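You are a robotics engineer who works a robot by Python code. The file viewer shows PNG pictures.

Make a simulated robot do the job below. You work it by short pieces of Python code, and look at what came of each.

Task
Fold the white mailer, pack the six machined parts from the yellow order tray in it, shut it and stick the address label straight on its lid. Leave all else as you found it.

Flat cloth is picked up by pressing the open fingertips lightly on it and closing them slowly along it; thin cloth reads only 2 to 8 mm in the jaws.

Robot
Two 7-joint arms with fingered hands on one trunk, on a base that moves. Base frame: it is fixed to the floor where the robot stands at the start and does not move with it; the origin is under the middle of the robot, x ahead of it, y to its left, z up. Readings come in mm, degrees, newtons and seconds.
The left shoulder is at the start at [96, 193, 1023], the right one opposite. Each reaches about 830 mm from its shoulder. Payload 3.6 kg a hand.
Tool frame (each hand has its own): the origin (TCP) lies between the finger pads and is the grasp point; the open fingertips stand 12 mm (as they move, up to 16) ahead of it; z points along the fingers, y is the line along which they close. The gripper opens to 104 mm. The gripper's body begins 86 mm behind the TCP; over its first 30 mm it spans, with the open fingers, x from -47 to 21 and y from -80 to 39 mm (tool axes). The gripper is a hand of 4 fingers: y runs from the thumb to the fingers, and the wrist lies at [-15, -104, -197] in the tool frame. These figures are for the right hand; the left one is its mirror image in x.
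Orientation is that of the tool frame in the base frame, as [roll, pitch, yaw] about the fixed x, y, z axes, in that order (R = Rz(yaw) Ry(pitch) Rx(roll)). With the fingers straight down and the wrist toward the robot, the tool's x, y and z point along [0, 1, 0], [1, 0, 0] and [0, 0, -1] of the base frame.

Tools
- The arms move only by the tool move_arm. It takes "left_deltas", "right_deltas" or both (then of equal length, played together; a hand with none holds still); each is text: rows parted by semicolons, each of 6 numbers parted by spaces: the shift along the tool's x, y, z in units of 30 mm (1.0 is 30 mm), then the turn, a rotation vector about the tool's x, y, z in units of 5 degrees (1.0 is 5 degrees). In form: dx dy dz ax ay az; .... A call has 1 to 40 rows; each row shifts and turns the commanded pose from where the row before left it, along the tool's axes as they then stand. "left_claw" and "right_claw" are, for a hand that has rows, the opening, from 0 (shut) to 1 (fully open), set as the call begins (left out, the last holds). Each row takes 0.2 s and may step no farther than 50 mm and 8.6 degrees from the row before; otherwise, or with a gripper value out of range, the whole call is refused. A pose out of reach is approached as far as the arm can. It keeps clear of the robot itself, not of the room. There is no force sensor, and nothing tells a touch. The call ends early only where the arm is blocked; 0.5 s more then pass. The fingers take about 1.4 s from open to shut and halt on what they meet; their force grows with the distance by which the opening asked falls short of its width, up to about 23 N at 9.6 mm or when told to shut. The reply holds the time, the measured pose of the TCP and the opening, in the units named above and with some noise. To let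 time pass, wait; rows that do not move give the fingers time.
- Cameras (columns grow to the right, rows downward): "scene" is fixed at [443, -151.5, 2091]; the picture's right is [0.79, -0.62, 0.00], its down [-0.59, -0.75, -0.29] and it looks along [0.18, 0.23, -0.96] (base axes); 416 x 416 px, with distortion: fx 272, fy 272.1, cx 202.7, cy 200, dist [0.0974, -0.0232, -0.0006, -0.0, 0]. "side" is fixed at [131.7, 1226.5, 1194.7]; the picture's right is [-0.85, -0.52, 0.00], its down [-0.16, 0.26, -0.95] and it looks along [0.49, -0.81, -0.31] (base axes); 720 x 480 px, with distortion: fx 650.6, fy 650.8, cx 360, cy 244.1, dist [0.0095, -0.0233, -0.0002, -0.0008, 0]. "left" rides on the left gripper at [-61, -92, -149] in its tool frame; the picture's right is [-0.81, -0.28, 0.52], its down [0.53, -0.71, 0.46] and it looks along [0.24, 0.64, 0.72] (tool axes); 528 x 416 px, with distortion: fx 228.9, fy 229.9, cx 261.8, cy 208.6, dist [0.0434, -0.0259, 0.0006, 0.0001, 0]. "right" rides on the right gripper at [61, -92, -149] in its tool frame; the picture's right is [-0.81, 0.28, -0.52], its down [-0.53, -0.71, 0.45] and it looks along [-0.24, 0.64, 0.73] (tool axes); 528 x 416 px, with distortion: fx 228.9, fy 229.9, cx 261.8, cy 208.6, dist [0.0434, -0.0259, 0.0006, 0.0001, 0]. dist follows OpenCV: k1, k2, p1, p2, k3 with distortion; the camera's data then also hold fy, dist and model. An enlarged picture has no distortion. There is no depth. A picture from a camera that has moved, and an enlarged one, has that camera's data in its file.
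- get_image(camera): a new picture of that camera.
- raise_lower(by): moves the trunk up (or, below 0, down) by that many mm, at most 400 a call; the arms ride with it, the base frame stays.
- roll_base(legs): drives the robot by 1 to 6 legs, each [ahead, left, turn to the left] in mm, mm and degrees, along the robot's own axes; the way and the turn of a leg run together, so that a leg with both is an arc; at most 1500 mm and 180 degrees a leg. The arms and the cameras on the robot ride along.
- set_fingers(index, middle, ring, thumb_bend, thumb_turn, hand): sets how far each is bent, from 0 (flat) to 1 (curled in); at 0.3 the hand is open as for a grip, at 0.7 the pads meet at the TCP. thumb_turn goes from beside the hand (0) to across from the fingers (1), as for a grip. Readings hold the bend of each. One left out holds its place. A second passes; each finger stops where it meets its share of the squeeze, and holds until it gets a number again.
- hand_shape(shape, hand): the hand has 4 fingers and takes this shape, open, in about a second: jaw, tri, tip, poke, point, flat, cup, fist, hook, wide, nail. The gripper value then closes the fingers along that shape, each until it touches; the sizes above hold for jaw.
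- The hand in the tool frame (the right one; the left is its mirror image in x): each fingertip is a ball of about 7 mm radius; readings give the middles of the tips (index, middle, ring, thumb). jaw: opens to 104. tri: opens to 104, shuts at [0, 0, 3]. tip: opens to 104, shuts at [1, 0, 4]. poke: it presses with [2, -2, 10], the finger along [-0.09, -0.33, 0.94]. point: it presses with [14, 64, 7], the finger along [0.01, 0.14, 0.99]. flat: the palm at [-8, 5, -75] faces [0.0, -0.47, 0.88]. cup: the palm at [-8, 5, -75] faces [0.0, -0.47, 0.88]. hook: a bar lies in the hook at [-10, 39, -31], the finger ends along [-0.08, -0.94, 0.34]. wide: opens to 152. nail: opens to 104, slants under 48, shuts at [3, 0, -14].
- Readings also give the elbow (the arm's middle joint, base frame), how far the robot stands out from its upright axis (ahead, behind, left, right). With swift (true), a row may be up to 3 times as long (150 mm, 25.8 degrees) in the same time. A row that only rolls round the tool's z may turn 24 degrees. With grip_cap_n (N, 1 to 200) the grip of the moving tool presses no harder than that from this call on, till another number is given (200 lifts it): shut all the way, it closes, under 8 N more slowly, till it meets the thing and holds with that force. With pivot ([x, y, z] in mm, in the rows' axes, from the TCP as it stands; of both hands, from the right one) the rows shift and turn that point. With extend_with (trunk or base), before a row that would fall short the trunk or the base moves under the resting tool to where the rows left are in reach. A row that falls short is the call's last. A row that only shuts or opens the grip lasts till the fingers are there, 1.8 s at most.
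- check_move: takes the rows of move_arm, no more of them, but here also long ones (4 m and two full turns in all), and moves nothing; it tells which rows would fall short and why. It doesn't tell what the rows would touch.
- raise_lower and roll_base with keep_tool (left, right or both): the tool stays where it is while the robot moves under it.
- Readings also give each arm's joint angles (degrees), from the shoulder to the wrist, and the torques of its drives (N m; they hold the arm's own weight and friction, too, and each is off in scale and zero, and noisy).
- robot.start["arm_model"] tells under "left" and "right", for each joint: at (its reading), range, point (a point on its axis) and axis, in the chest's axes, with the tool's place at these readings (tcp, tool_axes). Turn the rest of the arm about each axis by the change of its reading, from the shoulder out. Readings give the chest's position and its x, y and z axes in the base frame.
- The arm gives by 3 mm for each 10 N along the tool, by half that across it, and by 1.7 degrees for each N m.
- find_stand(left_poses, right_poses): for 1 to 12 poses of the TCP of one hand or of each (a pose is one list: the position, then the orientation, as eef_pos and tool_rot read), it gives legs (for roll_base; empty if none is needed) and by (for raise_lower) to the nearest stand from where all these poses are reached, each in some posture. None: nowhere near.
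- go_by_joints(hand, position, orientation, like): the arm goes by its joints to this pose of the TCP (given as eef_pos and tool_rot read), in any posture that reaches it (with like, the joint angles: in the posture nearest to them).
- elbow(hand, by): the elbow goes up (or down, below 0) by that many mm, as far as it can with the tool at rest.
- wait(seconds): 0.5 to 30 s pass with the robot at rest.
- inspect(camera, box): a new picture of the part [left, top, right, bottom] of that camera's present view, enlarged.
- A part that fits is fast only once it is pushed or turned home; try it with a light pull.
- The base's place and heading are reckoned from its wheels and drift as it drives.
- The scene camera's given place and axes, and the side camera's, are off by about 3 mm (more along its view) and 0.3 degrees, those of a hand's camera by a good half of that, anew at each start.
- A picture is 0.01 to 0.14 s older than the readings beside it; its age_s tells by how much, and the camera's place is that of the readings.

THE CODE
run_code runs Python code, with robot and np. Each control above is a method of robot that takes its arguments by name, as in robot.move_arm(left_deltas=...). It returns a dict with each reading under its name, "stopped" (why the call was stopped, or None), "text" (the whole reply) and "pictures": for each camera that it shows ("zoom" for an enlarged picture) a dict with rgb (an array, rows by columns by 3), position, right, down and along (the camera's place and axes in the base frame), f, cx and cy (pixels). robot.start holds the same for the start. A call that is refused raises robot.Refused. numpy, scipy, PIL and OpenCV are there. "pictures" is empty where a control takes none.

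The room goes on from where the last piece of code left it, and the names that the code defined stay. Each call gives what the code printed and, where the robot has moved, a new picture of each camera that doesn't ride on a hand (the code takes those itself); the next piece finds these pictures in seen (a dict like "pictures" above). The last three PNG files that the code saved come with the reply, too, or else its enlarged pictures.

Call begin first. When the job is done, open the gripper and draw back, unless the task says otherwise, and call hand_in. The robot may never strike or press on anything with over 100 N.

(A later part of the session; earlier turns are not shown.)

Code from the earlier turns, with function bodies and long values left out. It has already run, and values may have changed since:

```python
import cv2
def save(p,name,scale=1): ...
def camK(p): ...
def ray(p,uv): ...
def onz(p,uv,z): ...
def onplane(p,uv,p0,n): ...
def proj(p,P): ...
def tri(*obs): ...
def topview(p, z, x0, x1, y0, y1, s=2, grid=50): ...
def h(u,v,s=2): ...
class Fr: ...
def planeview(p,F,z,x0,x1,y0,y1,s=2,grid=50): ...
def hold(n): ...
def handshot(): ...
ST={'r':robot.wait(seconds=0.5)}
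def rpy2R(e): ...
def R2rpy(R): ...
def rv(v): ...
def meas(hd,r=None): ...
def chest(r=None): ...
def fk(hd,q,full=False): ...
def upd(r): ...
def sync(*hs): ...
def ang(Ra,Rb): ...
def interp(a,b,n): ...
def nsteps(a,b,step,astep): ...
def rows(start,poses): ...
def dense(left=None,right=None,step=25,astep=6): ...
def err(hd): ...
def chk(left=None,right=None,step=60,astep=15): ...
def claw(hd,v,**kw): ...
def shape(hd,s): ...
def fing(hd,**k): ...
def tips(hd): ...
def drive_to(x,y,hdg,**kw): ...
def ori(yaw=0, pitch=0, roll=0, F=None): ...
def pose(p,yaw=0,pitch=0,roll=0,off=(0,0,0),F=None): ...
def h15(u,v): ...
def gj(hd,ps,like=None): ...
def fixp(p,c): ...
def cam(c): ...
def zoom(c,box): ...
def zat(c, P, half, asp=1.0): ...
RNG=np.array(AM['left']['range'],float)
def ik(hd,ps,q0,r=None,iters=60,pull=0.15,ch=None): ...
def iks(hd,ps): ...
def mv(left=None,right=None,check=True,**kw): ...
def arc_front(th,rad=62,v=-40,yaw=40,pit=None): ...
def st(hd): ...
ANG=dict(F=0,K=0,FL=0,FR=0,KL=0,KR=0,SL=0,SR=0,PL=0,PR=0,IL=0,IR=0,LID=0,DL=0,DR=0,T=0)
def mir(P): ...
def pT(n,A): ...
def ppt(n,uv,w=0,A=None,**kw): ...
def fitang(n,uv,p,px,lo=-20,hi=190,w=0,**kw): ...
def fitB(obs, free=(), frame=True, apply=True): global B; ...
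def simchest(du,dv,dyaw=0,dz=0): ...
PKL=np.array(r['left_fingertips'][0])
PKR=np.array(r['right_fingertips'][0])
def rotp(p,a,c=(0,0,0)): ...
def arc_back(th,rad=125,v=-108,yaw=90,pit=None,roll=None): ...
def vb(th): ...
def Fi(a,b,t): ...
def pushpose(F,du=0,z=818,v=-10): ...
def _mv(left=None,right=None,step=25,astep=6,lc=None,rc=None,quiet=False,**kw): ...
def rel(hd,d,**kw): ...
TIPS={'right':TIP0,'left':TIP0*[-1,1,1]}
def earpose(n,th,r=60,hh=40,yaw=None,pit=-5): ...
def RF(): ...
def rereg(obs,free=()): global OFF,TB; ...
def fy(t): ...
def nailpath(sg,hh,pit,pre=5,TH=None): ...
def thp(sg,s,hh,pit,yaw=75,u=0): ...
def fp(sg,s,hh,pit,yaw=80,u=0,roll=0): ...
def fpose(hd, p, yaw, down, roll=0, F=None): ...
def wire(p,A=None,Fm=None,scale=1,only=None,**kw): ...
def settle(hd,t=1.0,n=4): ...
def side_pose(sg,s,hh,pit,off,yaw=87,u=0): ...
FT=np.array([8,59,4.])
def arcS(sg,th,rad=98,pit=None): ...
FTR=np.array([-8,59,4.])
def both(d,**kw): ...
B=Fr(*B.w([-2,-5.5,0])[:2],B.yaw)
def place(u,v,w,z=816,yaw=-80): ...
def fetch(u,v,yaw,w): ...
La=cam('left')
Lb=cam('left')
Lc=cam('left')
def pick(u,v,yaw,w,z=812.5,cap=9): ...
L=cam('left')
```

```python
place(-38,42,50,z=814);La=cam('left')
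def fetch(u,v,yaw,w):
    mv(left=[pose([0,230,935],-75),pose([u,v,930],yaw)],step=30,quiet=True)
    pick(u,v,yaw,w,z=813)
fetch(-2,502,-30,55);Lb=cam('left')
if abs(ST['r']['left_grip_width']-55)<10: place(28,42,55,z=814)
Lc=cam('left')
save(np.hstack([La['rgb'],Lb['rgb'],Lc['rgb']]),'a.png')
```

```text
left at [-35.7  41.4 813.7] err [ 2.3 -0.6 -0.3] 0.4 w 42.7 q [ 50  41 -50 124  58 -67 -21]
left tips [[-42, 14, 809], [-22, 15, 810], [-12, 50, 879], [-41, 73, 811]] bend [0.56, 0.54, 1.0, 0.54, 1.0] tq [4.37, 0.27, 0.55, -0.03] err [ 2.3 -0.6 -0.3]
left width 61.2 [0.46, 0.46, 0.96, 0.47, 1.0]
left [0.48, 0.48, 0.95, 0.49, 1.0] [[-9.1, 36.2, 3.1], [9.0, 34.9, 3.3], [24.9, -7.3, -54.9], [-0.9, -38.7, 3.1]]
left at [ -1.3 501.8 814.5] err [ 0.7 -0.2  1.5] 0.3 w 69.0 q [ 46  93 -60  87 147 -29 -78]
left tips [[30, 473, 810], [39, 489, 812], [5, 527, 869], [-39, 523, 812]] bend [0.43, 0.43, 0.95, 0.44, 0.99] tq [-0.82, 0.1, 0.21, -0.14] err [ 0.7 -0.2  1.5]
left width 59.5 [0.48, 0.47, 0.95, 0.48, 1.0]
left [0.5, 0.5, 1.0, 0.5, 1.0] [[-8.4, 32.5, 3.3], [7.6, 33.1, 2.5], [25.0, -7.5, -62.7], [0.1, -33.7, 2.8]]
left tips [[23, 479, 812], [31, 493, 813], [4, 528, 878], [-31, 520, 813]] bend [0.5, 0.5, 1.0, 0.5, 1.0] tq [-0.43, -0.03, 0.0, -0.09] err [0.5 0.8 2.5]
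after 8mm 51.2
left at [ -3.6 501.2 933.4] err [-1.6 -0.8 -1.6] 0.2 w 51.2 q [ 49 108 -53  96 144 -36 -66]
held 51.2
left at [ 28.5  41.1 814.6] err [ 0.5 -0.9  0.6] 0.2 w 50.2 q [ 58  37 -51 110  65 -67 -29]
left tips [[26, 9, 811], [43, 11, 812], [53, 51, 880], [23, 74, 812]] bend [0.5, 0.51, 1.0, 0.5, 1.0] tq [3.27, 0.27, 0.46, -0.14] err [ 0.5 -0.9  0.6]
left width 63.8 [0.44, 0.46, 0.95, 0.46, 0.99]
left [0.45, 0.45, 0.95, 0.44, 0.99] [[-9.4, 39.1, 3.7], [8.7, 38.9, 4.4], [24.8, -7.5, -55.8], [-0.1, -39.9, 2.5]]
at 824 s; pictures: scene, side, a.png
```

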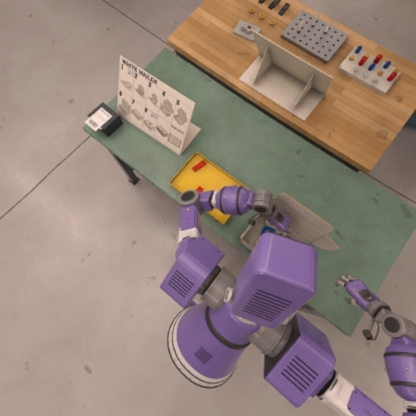

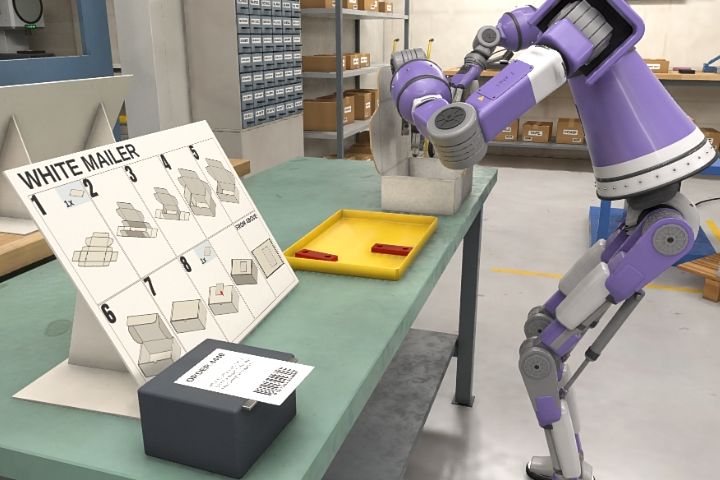

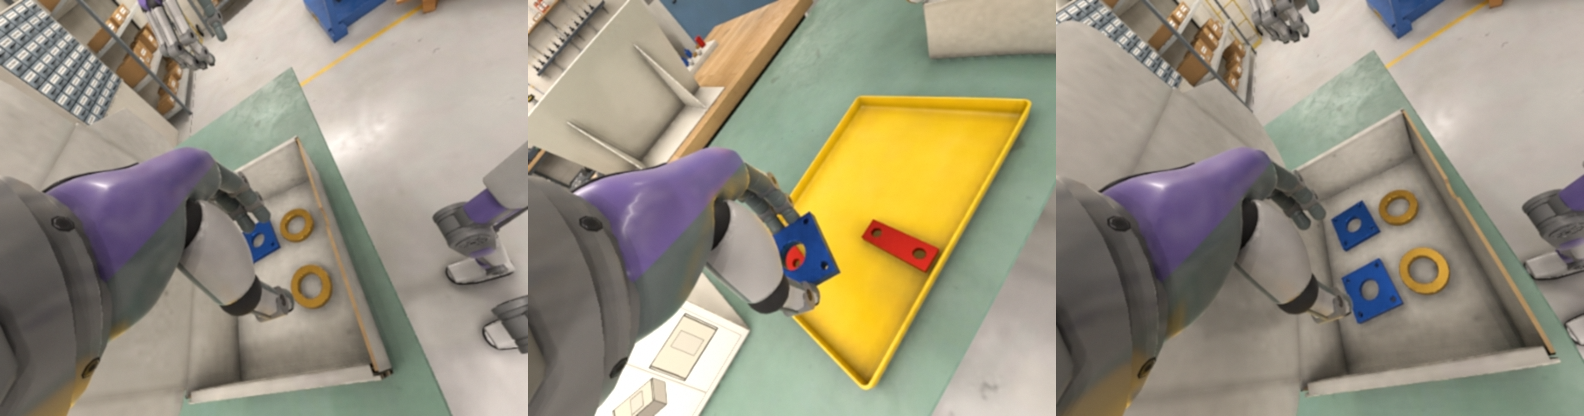

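```python
fetch(-27,428,-90,27);Lb=cam('left')
if abs(ST['r']['left_grip_width']-27)<10: place(14,-53,27,z=824.5)
Lc=cam('left')
save(np.hstack([Lb['rgb'],Lc['rgb']]),'a.png',1.3)
print(chk(left=[pose([0,230,935],-75),pose([40,420,935],0),pose([92,508,930],78),pose([92,508,813],78)]))
```

```text
left at [-27.3 426.  815.2] err [-0.3 -2.   2.2] 0.3 w 43.3 q [  33   76  -25   82  116  -76 -103]
left tips [[-36, 398, 811], [-20, 398, 812], [-3, 434, 871], [-27, 456, 812]] bend [0.54, 0.54, 0.95, 0.53, 1.0] tq [0.6, -0.16, 0.38, -0.16] err [-0.3 -2.   2.2]
left width 35.3 [0.57, 0.59, 0.95, 0.56, 1.0]
left [0.63, 0.63, 0.98, 0.59, 1.0] [[-9.2, 16.6, 4.6], [8.6, 15.8, 4.2], [25.0, -7.1, -60.2], [0.0, -23.3, 3.2]]
left tips [[-35, 410, 812], [-17, 411, 812], [-1, 434, 877], [-26, 450, 813]] bend [0.63, 0.63, 0.98, 0.59, 1.0] tq [0.7, -0.17, 0.02, -0.13] err [ 1.  -1.   3.5]
after 8mm 21.9
left at [-27.3 427.  933.9] err [-0.3 -1.  -1.1] 0.2 w 21.9 q [ 31  92 -20  92 130 -78 -98]
held 21.9
left at [ 15.7 -53.1 825.5] err [ 1.7 -0.1  1. ] 0.5 w 21.8 q [ 62  24 -58 108  55 -69 -16]
left tips [[10, -71, 821], [28, -66, 821], [39, -45, 892], [11, -32, 822]] bend [0.62, 0.64, 1.0, 0.59, 1.0] tq [3.78, 0.15, 0.48, -0.1] err [ 1.7 -0.1  1. ]
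left width 40.3 [0.55, 0.54, 0.95, 0.55, 1.0]
left [0.56, 0.53, 1.0, 0.56, 1.0] [[-8.9, 26.1, 4.3], [7.0, 29.4, 3.9], [25.8, -6.0, -63.1], [1.4, -27.8, 3.4]]
every row is in reach
left fingertips at the last pose, as now bent (base frame): [[786.0, 326.0, 807.0], [768.0, 325.0, 807.0], [753.0, 293.0, 867.0], [778.0, 275.0, 808.0]]
at 849 s; pictures: scene, side, a.png
```

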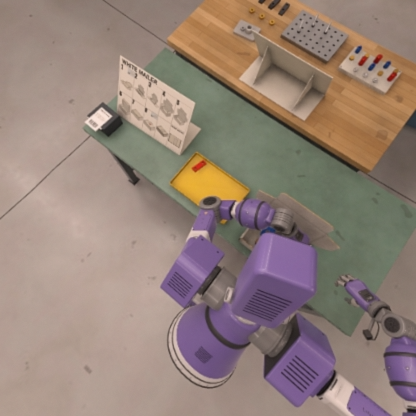

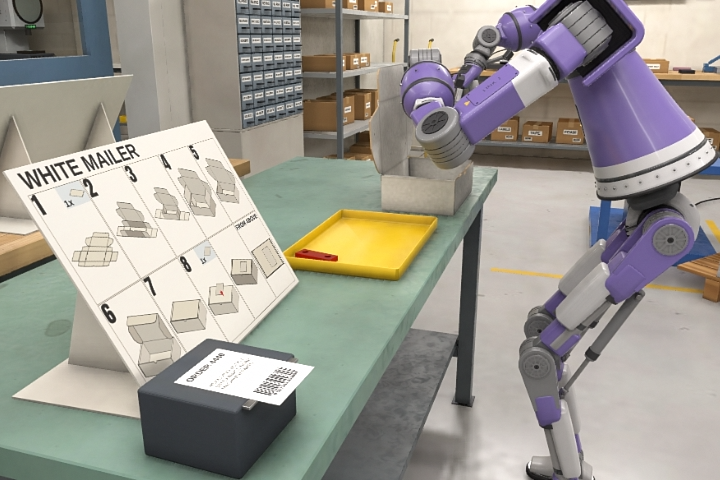

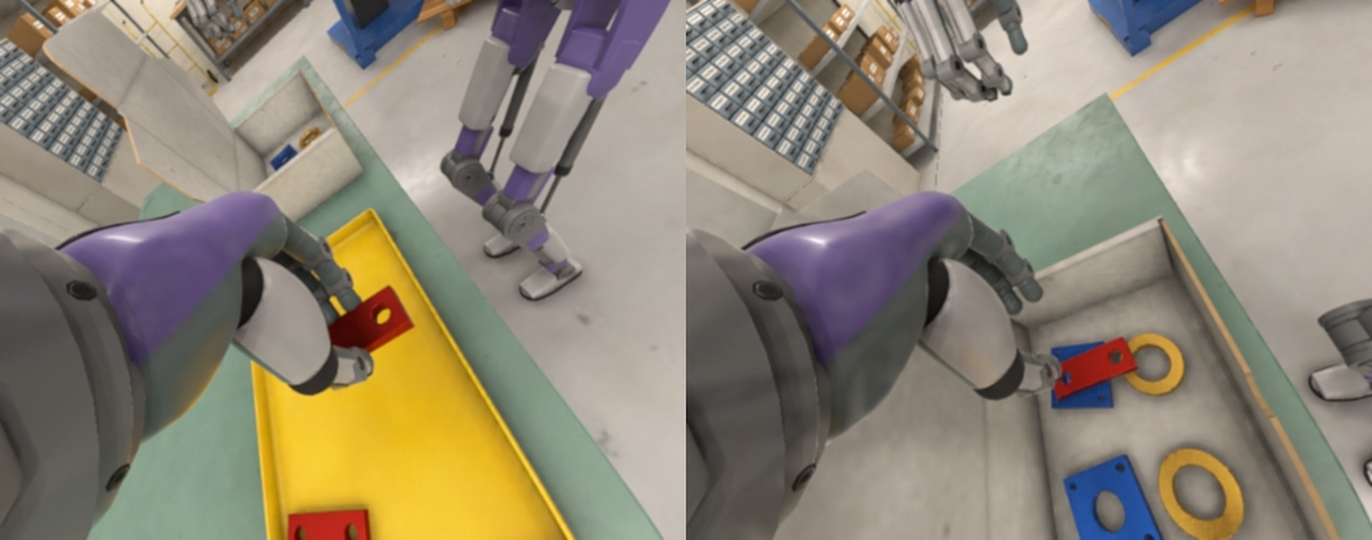

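```python
mv(left=[pose([0,230,935],-75),pose([40,420,935],0),pose([92,508,930],78)],step=30,astep=7)
pick(92,508,78,27,z=813);Lb=cam('left')
mv(left=[pose([40,420,935],0),pose([0,300,935],-60)],step=25,astep=5);print(ST['r']['left_grip_width'])
if abs(ST['r']['left_grip_width']-27)<10: place(14,42,27,z=824.5)
mv(left=pose([-20,120,960],-65),lc=1,grip_cap_n=200)
Lc=cam('left')
save(np.hstack([cv2.resize(Lb['rgb'],None,fx=1.5,fy=1.5),wire(Lc,scale=1.5)]),'a.png')
```

```text
left at [ 91.5 507.  928.9] err [-0.5 -1.  -1.1] 0.3 w 35.8 q [  57   66  -27   98   33 -102   90]
left at [ 90.1 507.7 816.2] err [-1.9 -0.3  3.2] 0.4 w 42.3 q [ 50  60 -32  89  26 -88  95]
left tips [[104, 534, 813], [87, 537, 813], [64, 506, 871], [84, 480, 813]] bend [0.54, 0.54, 0.95, 0.54, 1.0] tq [1.64, 0.1, 0.08, -0.1] err [-1.9 -0.3  3.2]
left width 32.5 [0.58, 0.59, 0.95, 0.56, 1.0]
left [0.63, 0.64, 1.0, 0.58, 1.0] [[-8.9, 15.1, 3.8], [9.4, 15.4, 4.5], [25.0, -6.5, -62.2], [0.4, -22.9, 3.4]]
left tips [[102, 522, 813], [84, 526, 812], [64, 507, 879], [85, 486, 813]] bend [0.63, 0.64, 1.0, 0.58, 1.0] tq [1.05, -0.02, -0.25, -0.17] err [-1.6  0.6  3.6]
after 8mm 21.2
left at [ 91.3 507.  932.2] err [-0.7 -1.  -2.8] 0.2 w 20.6 q [  58   66  -28   98   34 -102   90]
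held 20.6
left at [ -0.4 299.2 932.9] err [-0.4 -0.8 -2.1] 0.3 w 18.8 q [ 37  94 -26 120 111 -45 -44]
18.8
left at [ 14.1  40.  825.1] err [ 0.1 -2.   0.6] 0.3 w 19.7 q [ 57  38 -50 114  64 -68 -26]
left tips [[8, 22, 820], [26, 26, 821], [38, 48, 892], [10, 62, 822]] bend [0.63, 0.64, 1.0, 0.59, 1.0] tq [2.98, 0.12, 0.41, -0.15] err [ 0.1 -2.   0.6]
left width 38.9 [0.54, 0.55, 0.96, 0.56, 1.0]
left [0.55, 0.58, 0.97, 0.58, 1.0] [[-8.9, 27.4, 2.8], [9.0, 23.6, 3.0], [25.2, -6.7, -58.8], [0.1, -22.2, 1.6]]
left at [-20.2 119.  957.8] err [-0.2 -1.  -2.2] 0.2 w 96.8 q [ 58  56 -33 137  74 -76  -2]
at 884 s; pictures: scene, side, a.png
```

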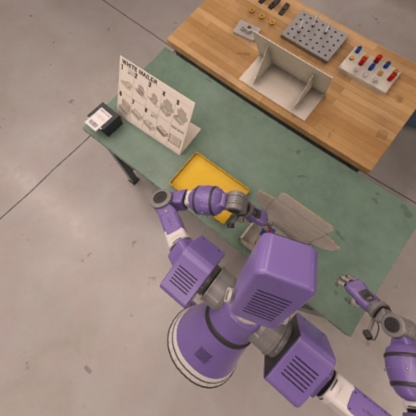

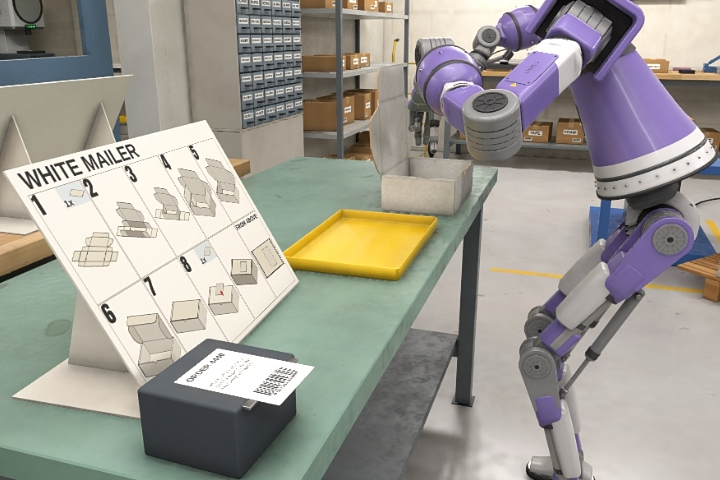

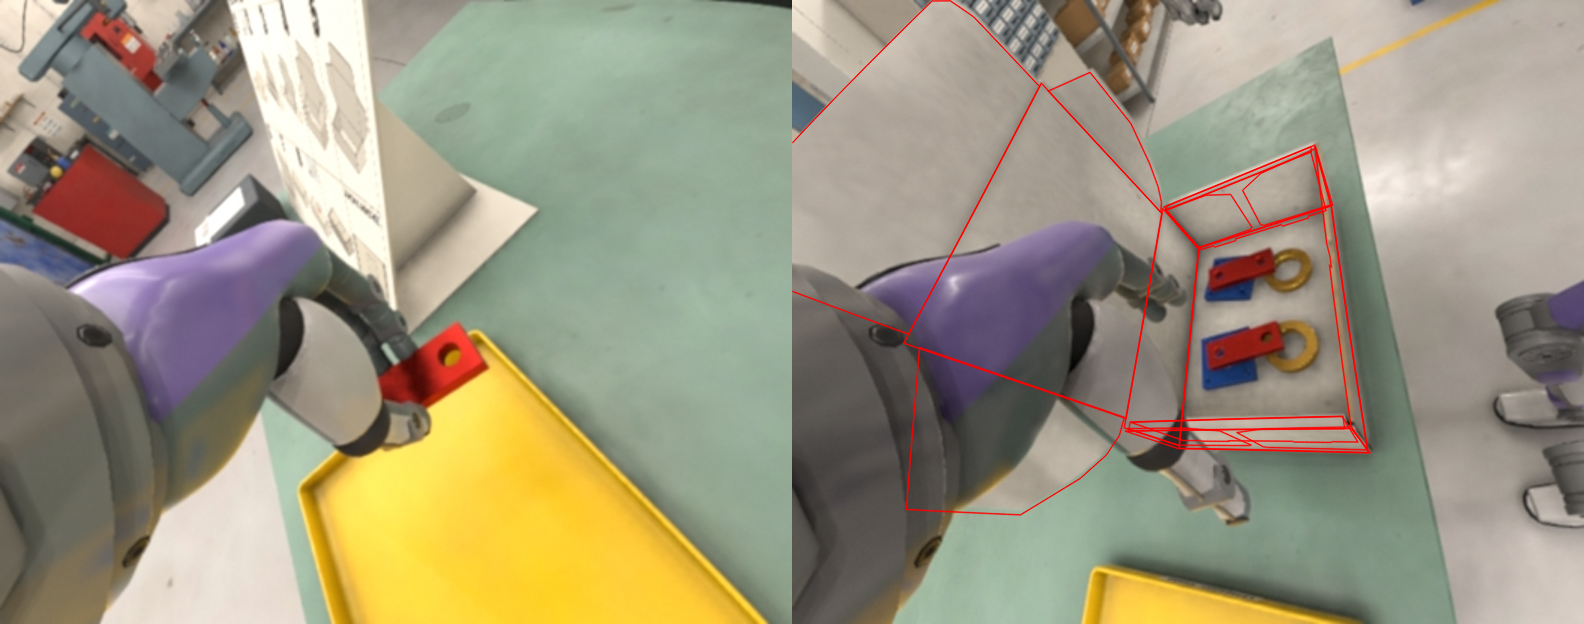

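```python
mv(left=pose([-30,230,980],-55),right=pose([-30,-230,980],55))
upd(robot.raise_lower(by=90));sync()
p=B.w([-500,0,0]);drive_to(p[0],p[1],ST['r']['robot x, y, heading'][2])
shape('left','jaw');shape('left','point');fing('left',index=0.0);shape('right','jaw');claw('right',1);settle('left')
print(B.l(ST['r']['robot x, y, heading'][:2]+[0]),B.l(chest()[0]),ST['r']['left_joint angles'],ST['r']['right_joint angles'])
L=cam('left');R=cam('right');save(np.hstack([wire(L,scale=1.5),wire(R,scale=1.5)]),'a.png')
```

```text
left at [-30.1 227.4 977.5] err [-0.1 -2.6 -2.5] 0.2 w 96.8 q [ 36  96 -18 137  96 -43 -13]
right at [ -30.5 -229.   979.1] err [-0.5  1.  -0.9] 0.0 w 39.7 q [ 40  97 -22 137  98 -44 -15]
[327.0, -332.5, 13.7]
[0.08, 1.0, 1.0, 0.98, 0.87] [[-10.6, 85.8, -14.5], [10.0, -6.4, -57.1], [24.3, -10.2, -62.2], [-17.7, 29.1, -27.1]]
right width 98.4 [0.3, 0.3, 0.3, 0.34, 0.97]
left [0.0, 1.0, 1.0, 0.98, 0.87] [[-11.1, 95.4, -24.6], [10.0, -6.4, -57.1], [24.3, -10.2, -62.2], [-17.7, 29.1, -27.1]]
[-498.7    0.5    0. ] [-501.1   -1.7 1300. ] [33.4, 75.6, -21.1, 128.3, 88.3, -63.1, -13.3] [33.2, 77.4, -21.4, 127.9, 90.0, -61.7, -14.9]
at 900 s; pictures: scene, side, a.png
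```

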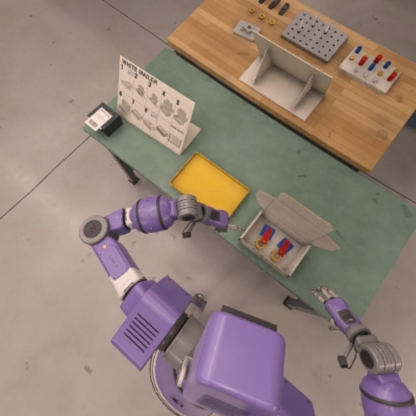

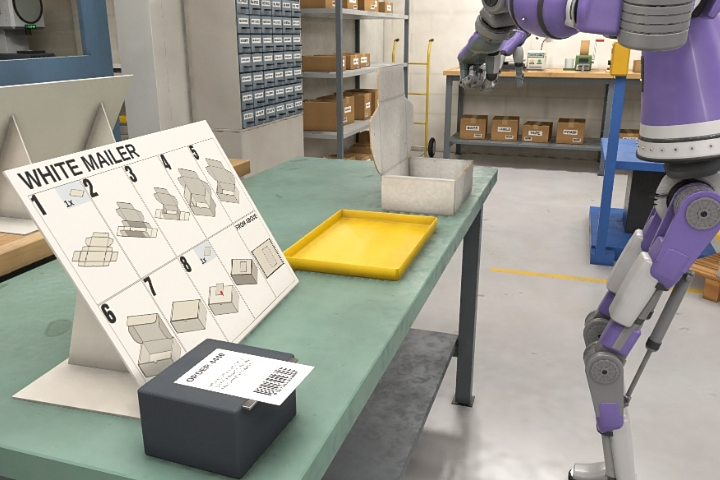

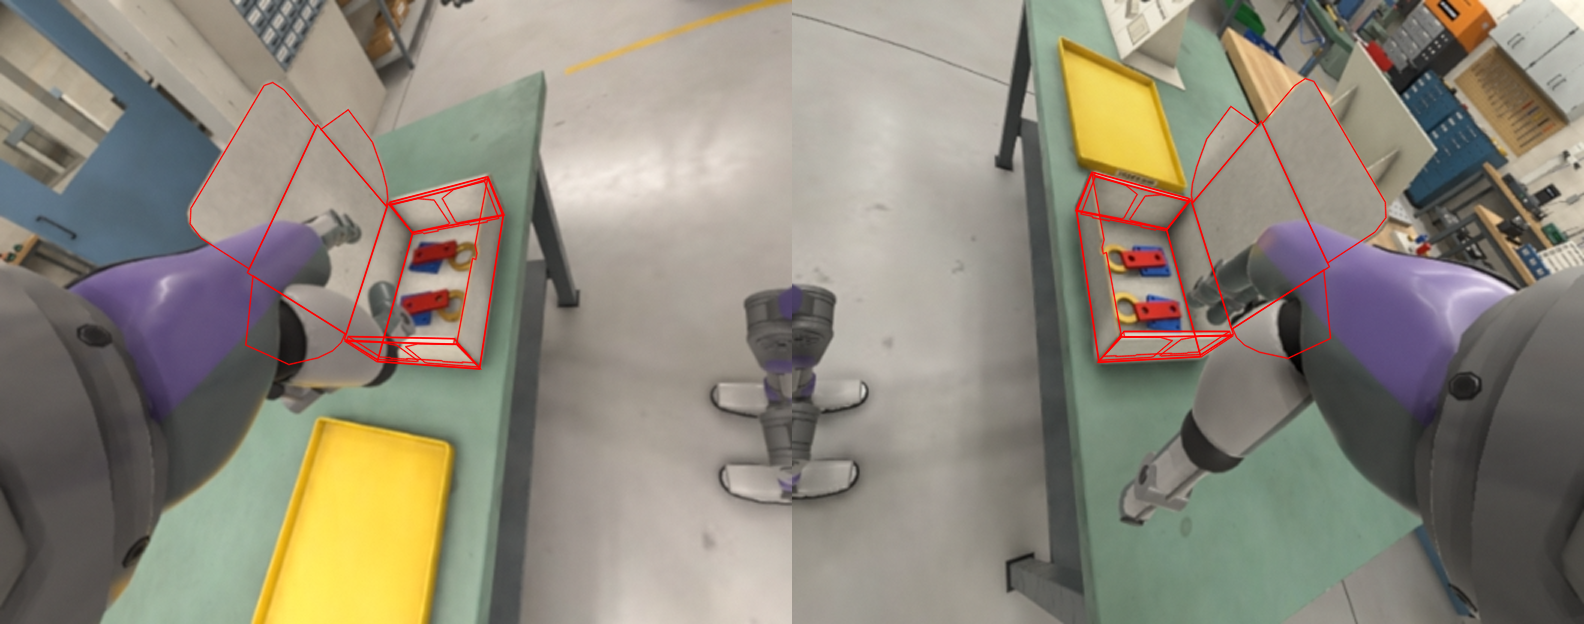

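```python
import inspect as _i
print(ANG, TIPS, FT, FTR, PKL, PKR)
print(B.__dict__)
st('left'); st('right')
p=cam('left'); save(p,'l.png',2)
p=cam('right'); save(p,'r.png',2)
```

```text
{'F': 89, 'K': 88, 'FL': 90, 'FR': 90, 'KL': 90, 'KR': 90, 'SL': 90, 'SR': 90, 'PL': 90, 'PR': 90, 'IL': 90, 'IR': 90, 'LID': -1, 'DL': 0, 'DR': 0, 'T': 0} {'right': array([ 11.9,  98.2, -26.7]), 'left': array([-11.9,  98.2, -26.7])} [ 8. 59.  4.] [-8. 59.  4.] [-1.9  0.   3. ] [2.  0.5 3.4]
{'o': array([ 810.9, -213.4,    0. ]), 'yaw': np.float64(13.885494135228935), 'R': array([[ 1. , -0.2,  0. ],
       [ 0.2,  1. ,  0. ],
       [ 0. ,  0. ,  1. ]])}
left tips [[-101, 140, 1093], [-142, 236, 1125], [-133, 247, 1130], [-144, 191, 1095]] bend [0.0, 1.0, 1.0, 0.98, 0.87] tq [1.09, 0.24, 0.64, -0.05] err [ 1.4 -0.2  0. ]
right tips [[-119, -180, 1065], [-105, -191, 1065], [-90, -198, 1069], [-181, -280, 1067]] bend [0.3, 0.3, 0.3, 0.34, 0.97] tq [1.45, 0.11, 0.8, 0.05] err [ 0.6 -0.2  0.7]
at 900 s; pictures: l.png, r.png
```

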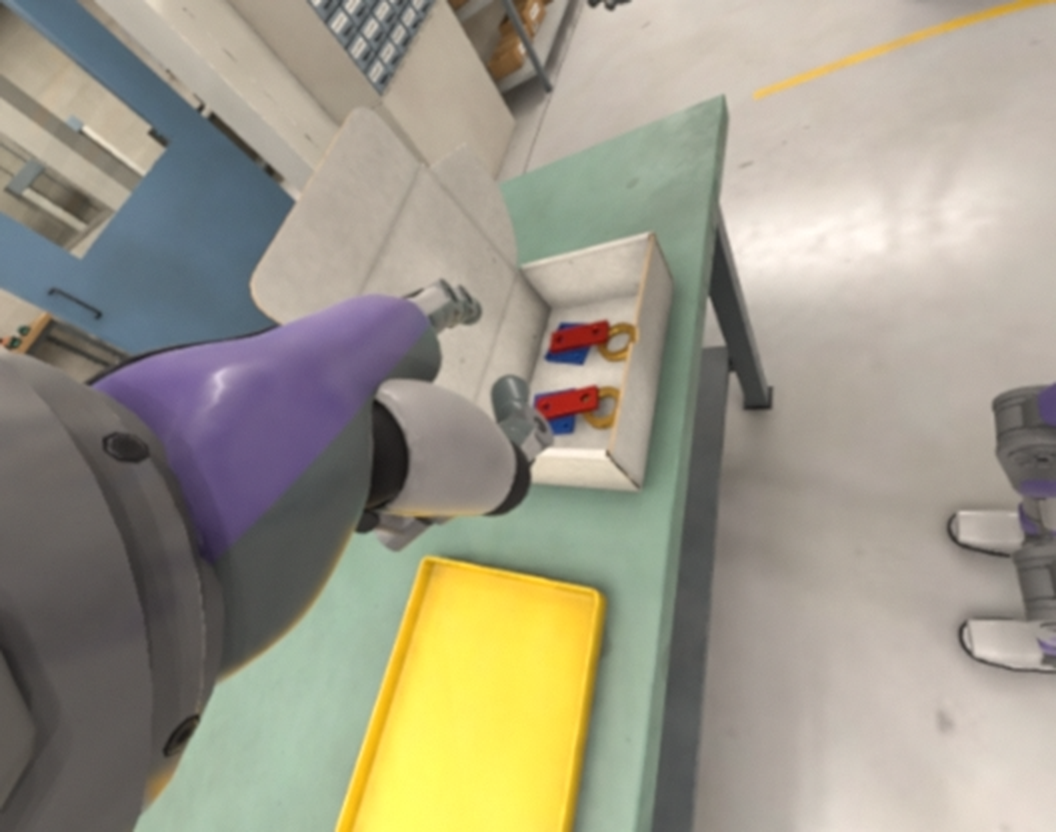

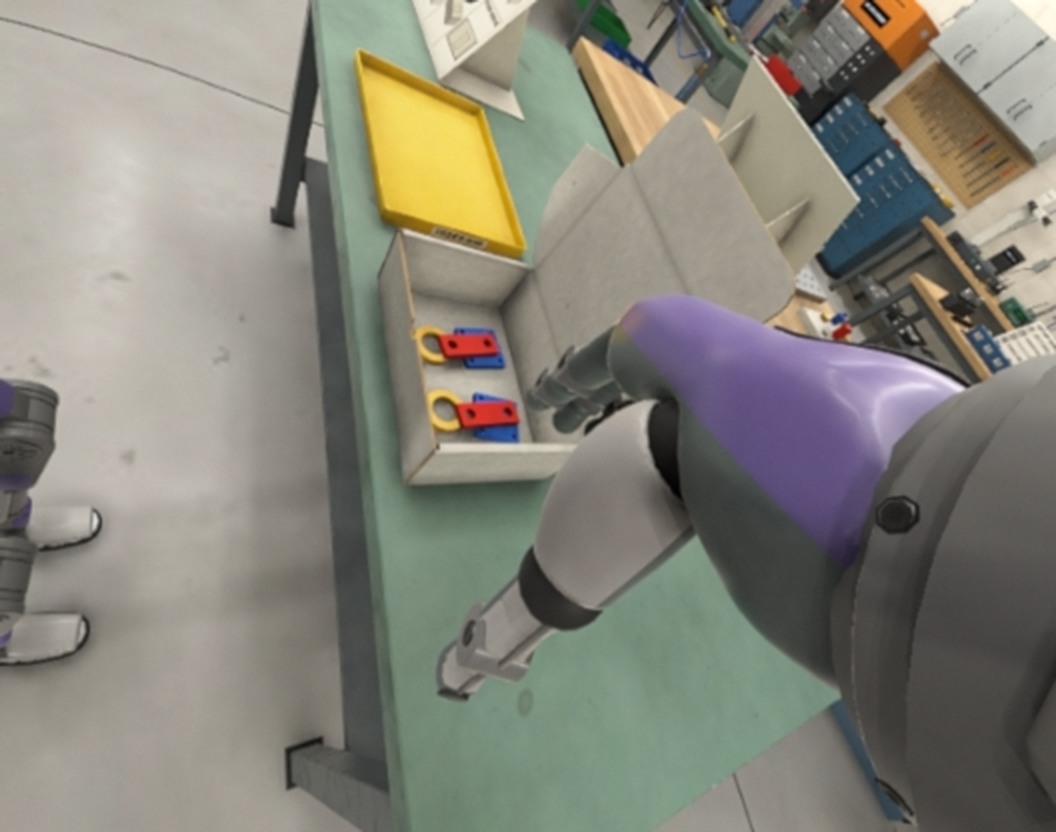

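```python
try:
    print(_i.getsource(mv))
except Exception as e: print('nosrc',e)
np.set_printoptions(precision=2,suppress=True)
print(pose((0,0,1000),0,0,0))
print(pose((0,0,1000),0,20,0,off=FT))
print(fpose('left',(0,0,1000),-40,0))
print(ppt('LID',(166+134,100),8.5,LID=14), ppt('T',(330+52,-30),-8.5,LID=14,T=0), ppt('T',(330+52,-30),-8.5,LID=14,T=100))
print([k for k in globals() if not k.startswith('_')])
p=zat('side',(0,0,950),260,1.3); save(wire(p) if False else p,'s.png',1)
```

```text
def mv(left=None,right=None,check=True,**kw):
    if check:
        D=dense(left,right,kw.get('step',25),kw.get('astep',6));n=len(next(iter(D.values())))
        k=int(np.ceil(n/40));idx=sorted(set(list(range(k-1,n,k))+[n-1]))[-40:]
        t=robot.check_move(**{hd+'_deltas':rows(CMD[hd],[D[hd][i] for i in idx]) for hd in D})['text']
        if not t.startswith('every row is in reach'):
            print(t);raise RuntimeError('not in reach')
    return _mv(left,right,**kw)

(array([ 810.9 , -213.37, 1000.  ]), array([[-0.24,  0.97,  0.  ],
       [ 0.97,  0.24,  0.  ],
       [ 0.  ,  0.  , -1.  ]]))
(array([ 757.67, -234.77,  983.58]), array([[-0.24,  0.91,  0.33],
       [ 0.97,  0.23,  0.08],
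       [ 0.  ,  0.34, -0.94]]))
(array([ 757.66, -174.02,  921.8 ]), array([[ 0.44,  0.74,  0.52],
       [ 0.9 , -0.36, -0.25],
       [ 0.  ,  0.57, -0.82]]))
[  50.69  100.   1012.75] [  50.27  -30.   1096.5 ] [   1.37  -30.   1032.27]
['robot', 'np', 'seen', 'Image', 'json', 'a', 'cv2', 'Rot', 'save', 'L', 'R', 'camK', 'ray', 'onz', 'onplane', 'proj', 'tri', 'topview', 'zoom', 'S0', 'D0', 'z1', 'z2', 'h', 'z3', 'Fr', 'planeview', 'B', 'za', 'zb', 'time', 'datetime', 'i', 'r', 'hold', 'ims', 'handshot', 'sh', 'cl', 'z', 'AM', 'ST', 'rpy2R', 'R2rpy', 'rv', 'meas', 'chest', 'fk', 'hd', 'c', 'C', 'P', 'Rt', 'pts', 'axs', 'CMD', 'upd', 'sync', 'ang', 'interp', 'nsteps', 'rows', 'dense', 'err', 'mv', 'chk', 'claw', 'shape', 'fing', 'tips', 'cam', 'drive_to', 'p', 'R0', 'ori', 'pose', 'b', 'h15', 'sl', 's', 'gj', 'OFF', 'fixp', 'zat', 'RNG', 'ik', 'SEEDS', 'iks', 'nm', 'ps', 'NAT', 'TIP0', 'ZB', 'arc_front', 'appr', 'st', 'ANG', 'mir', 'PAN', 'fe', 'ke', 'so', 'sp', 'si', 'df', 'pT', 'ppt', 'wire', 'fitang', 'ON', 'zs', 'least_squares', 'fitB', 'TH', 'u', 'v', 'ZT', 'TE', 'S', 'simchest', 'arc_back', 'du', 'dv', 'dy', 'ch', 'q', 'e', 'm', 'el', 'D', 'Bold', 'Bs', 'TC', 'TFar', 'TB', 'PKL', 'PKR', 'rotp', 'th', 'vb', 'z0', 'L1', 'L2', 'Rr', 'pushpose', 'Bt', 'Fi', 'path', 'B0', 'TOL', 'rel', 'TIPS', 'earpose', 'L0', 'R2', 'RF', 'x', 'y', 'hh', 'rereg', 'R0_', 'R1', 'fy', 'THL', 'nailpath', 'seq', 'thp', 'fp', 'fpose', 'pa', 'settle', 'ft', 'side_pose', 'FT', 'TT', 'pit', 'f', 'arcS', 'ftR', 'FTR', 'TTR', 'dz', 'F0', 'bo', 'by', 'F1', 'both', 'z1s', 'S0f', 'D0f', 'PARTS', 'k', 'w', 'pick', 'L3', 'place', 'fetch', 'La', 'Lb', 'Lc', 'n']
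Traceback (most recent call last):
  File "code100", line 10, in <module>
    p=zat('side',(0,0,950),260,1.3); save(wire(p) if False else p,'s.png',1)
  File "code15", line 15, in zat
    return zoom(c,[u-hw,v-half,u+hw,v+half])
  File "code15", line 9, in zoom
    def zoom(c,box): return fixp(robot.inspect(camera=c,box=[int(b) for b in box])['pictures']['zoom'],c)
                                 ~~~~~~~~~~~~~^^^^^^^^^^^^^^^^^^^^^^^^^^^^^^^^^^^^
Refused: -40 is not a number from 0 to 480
at 900 s; pictures: none, as the robot has not moved
```

```python
Lsup=fpose('left',ppt('LID',(166+136,98),8.5,LID=14),-40,0)
Lpre=fpose('left',ppt('LID',(166+136,98),8.5,LID=14)+np.array([-50,42,0]),-40,0)
FTm=np.array([-11,59,4.])
def tk(T,L=14,r=52,w=-8.5,yaw=8,pit=20,v=-30): return pose(ppt('T',(330+r,v),w,LID=L,T=T),yaw,pit,off=FTm)
print(chk(left=[Lpre,Lsup]))
over=pose([115,-30,1150],8,25,off=FTm)
pre=pose([0,-60,1150],15,25,off=FTm)
print(chk(right=[pre,over,tk(0,-1,w=-20,pit=25),tk(0,14),tk(30),tk(60),tk(90),tk(105)]))
for nm,hd,ps in [('sup','left',Lsup),('over','right',over),('tk0','right',tk(0,-1,w=-20,pit=25)),('tk105','right',tk(105))]:
    print(nm); iks(hd,ps)
print(ST['r']['left_joint angles'],ST['r']['right_joint angles'],RNG)
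```

```text
every row is in reach
left fingertips at the last pose, as now bent (base frame): [[836.0, -106.0, 1012.0], [754.0, -41.0, 979.0], [755.0, -25.0, 982.0], [784.0, -87.0, 975.0]]
every row is in reach
right fingertips at the last pose, as now bent (base frame): [[814.0, -225.0, 1029.0], [820.0, -242.0, 1028.0], [827.0, -257.0, 1032.0], [714.0, -273.0, 990.0]]
sup
   [ 20  34 -17  97  79 -31 -47] margin 47 elbow [-415.  359. 1040.]
   [ 49  57 -67  97  33   2  26] margin 47 elbow [-357.  437. 1148.]
   [  49   57  -67   97 -146   -2 -154] margin 18 elbow [-357.  437. 1148.]
over
   [ 72  28 -60 111  15 -80  58] margin 33 elbow [-224. -316. 1166.]
   [ 103   33  -97  111 -154   69  -93] margin 10 elbow [-204. -340. 1298.]
tk0
   [ 60  24 -54 108   7 -75  53] margin 36 elbow [-250. -302. 1114.]
   [  96   32  -98  108 -162   67  -91] margin 2 elbow [-204. -336. 1262.]
tk105
   [ 35  22 -47 126  -7 -83  45] margin 18 elbow [-346. -289. 1030.]
   [  9 -23 -15 126 161  70 170] margin 0 elbow [-465.  -66. 1011.]
[33.4, 75.6, -21.1, 128.3, 88.3, -63.1, -13.3] [33.2, 77.4, -21.4, 127.9, 90.0, -61.7, -14.9] [[ -66.  170.]
 [ -23.  147.]
 [-147.  147.]
 [   2.  144.]
 [-164.  164.]
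 [-115.  115.]
 [-172.  172.]]
at 900 s; pictures: scene, side
```

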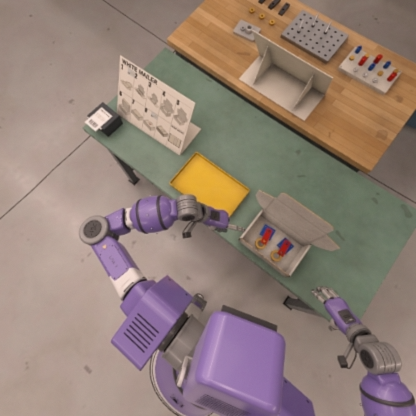

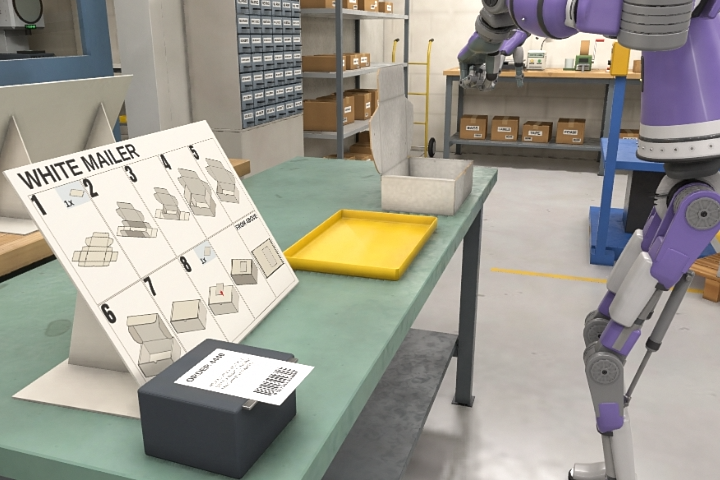

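```python
for nm,ps,cm in [('L',Lsup,[-61,-92,-149]),('R105',tk(105),[61,-92,-149])]:
    print(nm,'cam',B.l(ps[0]+ps[1]@np.array(cm)),'tcp',B.l(ps[0]))
mv(left=[Lpre,Lsup])
mv(right=[pose([-90,-120,1150],35,15,off=FTm),pre,over])
st('left');st('right')
p=zat('side',(0,0,990),110,1.3); save(wire(p),'s.png',1)
save(wire(cam('right'),scale=2),'r.png');save(wire(cam('left'),scale=2),'l.png')
```

```text
L cam [-154.38  205.63 1005.8 ] tcp [  8.03 148.98 936.51]
R105 cam [-199.78   14.27 1119.96] tcp [ -55.21  -27.01 1011.41]
left at [  8.94 149.08 938.6 ] err [0.91 0.1  2.09] 0.0 w 51.0 q [ 26  44 -30  97  84 -21 -42]
right hand would fall short: row 5 (row 5: joint 4 at its end (1 is at the shoulder); short by 18.0 mm and 4.0 degrees; another posture of the arm reaches the last pose; with extend_with the robot looks for a place from which the rows are in reach)
right fingertips at the last pose, as now bent (base frame): [[924.0, -199.0, 1151.0], [930.0, -215.0, 1150.0], [936.0, -230.0, 1154.0], [827.0, -245.0, 1102.0]]
Traceback (most recent call last):
  File "code104", line 4, in <module>
    mv(right=[pose([-90,-120,1150],35,15,off=FTm),pre,over])
    ~~^^^^^^^^^^^^^^^^^^^^^^^^^^^^^^^^^^^^^^^^^^^^^^^^^^^^^^
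  File "code18", line 9, in mv
    print(t);raise RuntimeError('not in reach')
             ^^^^^^^^^^^^^^^^^^^^^^^^^^^^^^^^^^
RuntimeError: not in reach
at 902 s; pictures: scene, side
```

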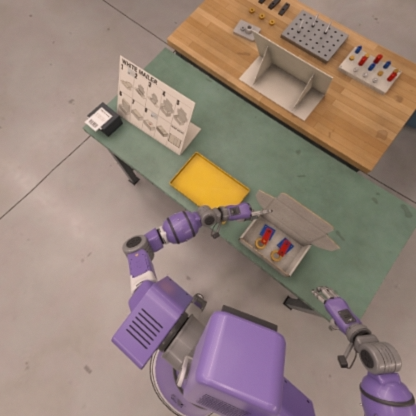

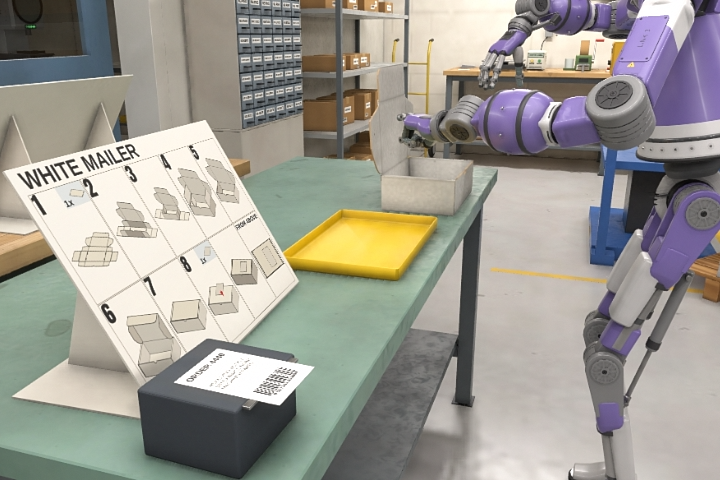

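```python
mv(right=[pre,over])
st('left');st('right')
p=zat('side',(0,0,1020),110,1.3); save(wire(p),'s.png',1)
save(wire(cam('right'),scale=2),'r.png');save(wire(cam('left'),scale=2),'l.png')
```

```text
right at [  60.34  -26.38 1128.4 ] err [ 1.49  0.41 -0.29] 0.5 w 98.4 q [ 60  20 -45 111  10 -82  44]
left tips [[51, 100, 1013], [-14, 181, 981], [-9, 196, 983], [4, 130, 977]] bend [0.0, 1.0, 1.0, 0.98, 0.87] tq [4.7, 0.44, 0.68, -0.08] err [0.86 0.32 1.79]
right tips [[114, -12, 1150], [115, -30, 1148], [118, -46, 1153], [8, -34, 1102]] bend [0.3, 0.3, 0.3, 0.34, 0.97] tq [4.22, -0.82, 0.91, 0.12] err [ 1.49  0.41 -0.29]
at 906 s; pictures: scene, side, s.png, r.png, l.png
```

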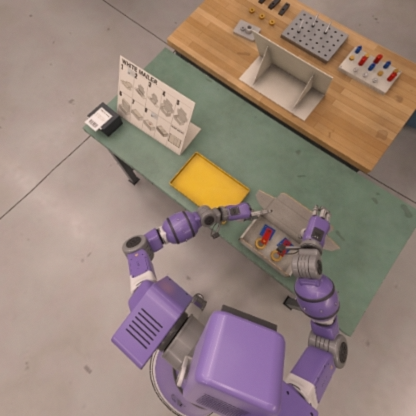

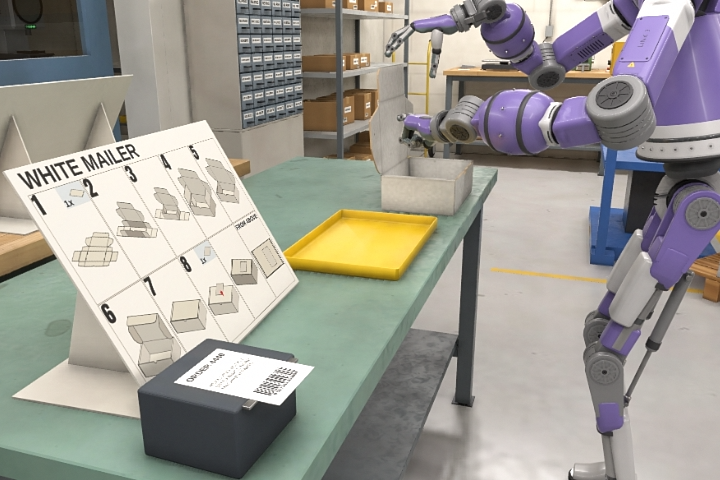

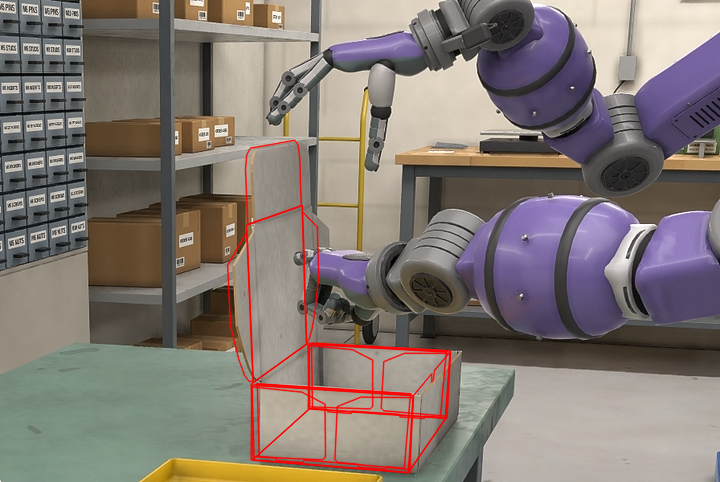

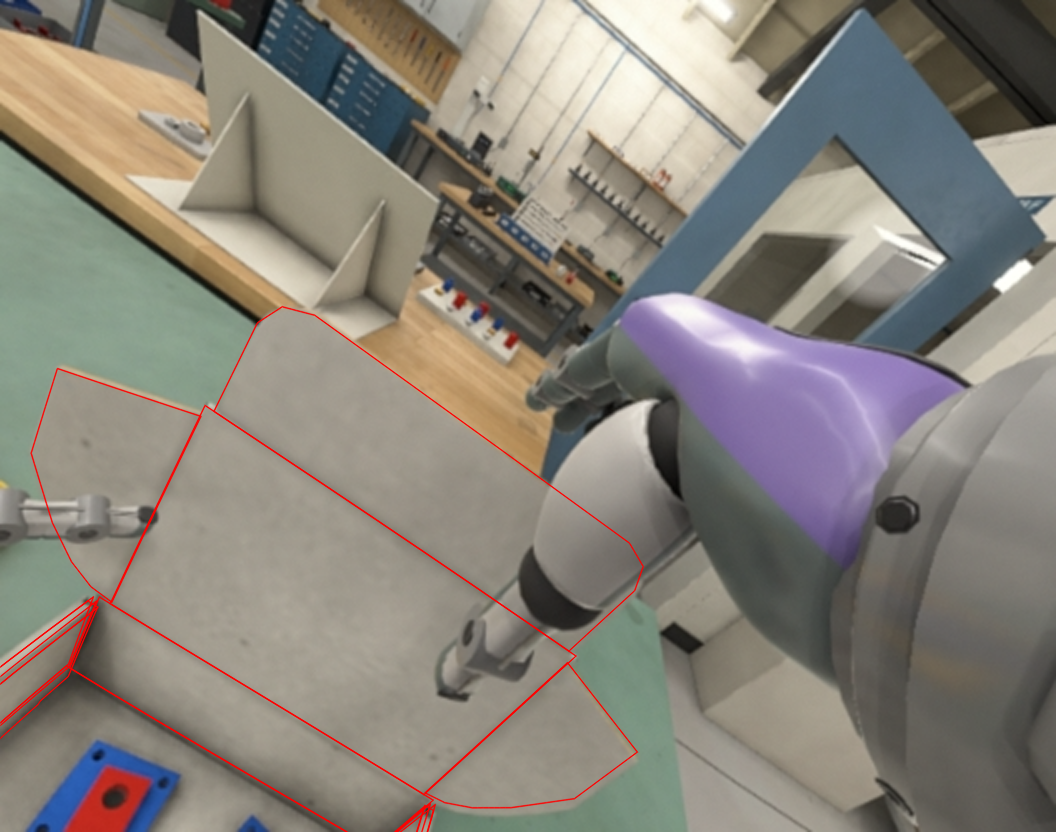

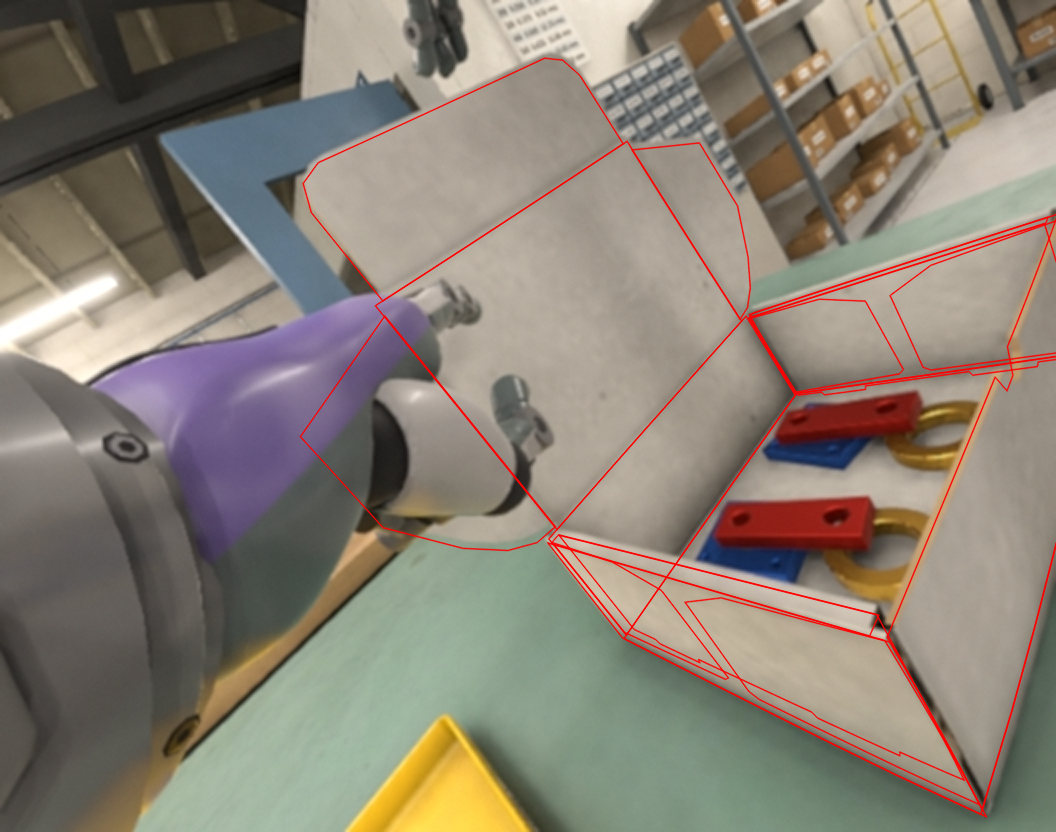

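```python
Lsup=fpose('left',ppt('LID',(166+131,70),8.5,LID=14),-45,0)
def tk(T,L=14,r=52,w=-8.5,yaw=10,pit=20,v=62): return pose(ppt('T',(330+r,v),w,LID=L,T=T),yaw,pit,off=FTm)
over=pose([115,62,1150],10,25,off=FTm)
print(chk(left=[Lsup]))
print(chk(right=[over,tk(0,-1,w=-20,pit=25),tk(0,14),tk(30),tk(60),tk(90),tk(105)]))
mv(left=Lsup,right=over)
mv(right=[tk(0,-1,w=-20,pit=25)])
st('left');st('right')
p=zat('side',(0,0,1020),110,1.3); save(p,'s.png',1)
save(wire(cam('right'),scale=2),'r.png');save(wire(cam('left'),scale=2),'l.png')
```

```text
every row is in reach
left fingertips at the last pose, as now bent (base frame): [[844.0, -133.0, 1006.0], [768.0, -61.0, 974.0], [770.0, -45.0, 977.0], [794.0, -109.0, 970.0]]
every row is in reach
right fingertips at the last pose, as now bent (base frame): [[792.0, -137.0, 1029.0], [798.0, -153.0, 1028.0], [805.0, -167.0, 1032.0], [693.0, -188.0, 990.0]]
left at [ 13.88 124.89 932.  ] err [0.21 0.42 0.38] 0.2 w 51.0 q [ 29  40 -31  92  91 -25 -52]
right at [  59.54   63.75 1129.8 ] err [0.78 0.49 1.11] 0.3 w 98.4 q [ 64   7 -51 101   2 -84  46]
right at [  63.62   61.91 1078.3 ] err [ 1.72 -1.34  1.5 ] 0.3 w 98.4 q [ 59   8 -54  99  -1 -77  49]
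left tips [[52, 72, 1007], [-6, 159, 975], [0, 173, 977], [7, 106, 971]] bend [0.0, 1.0, 1.0, 0.98, 0.87] tq [4.73, 0.52, 0.55, -0.06] err [0.21 0.42 0.48]
right tips [[117, 77, 1101], [119, 60, 1099], [122, 45, 1104], [12, 53, 1051]] bend [0.29, 0.3, 0.3, 0.34, 0.97] tq [4.65, -0.4, 0.4, 0.01] err [ 1.72 -1.34  1.5 ]
at 908 s; pictures: scene, side, s.png, r.png, l.png
```

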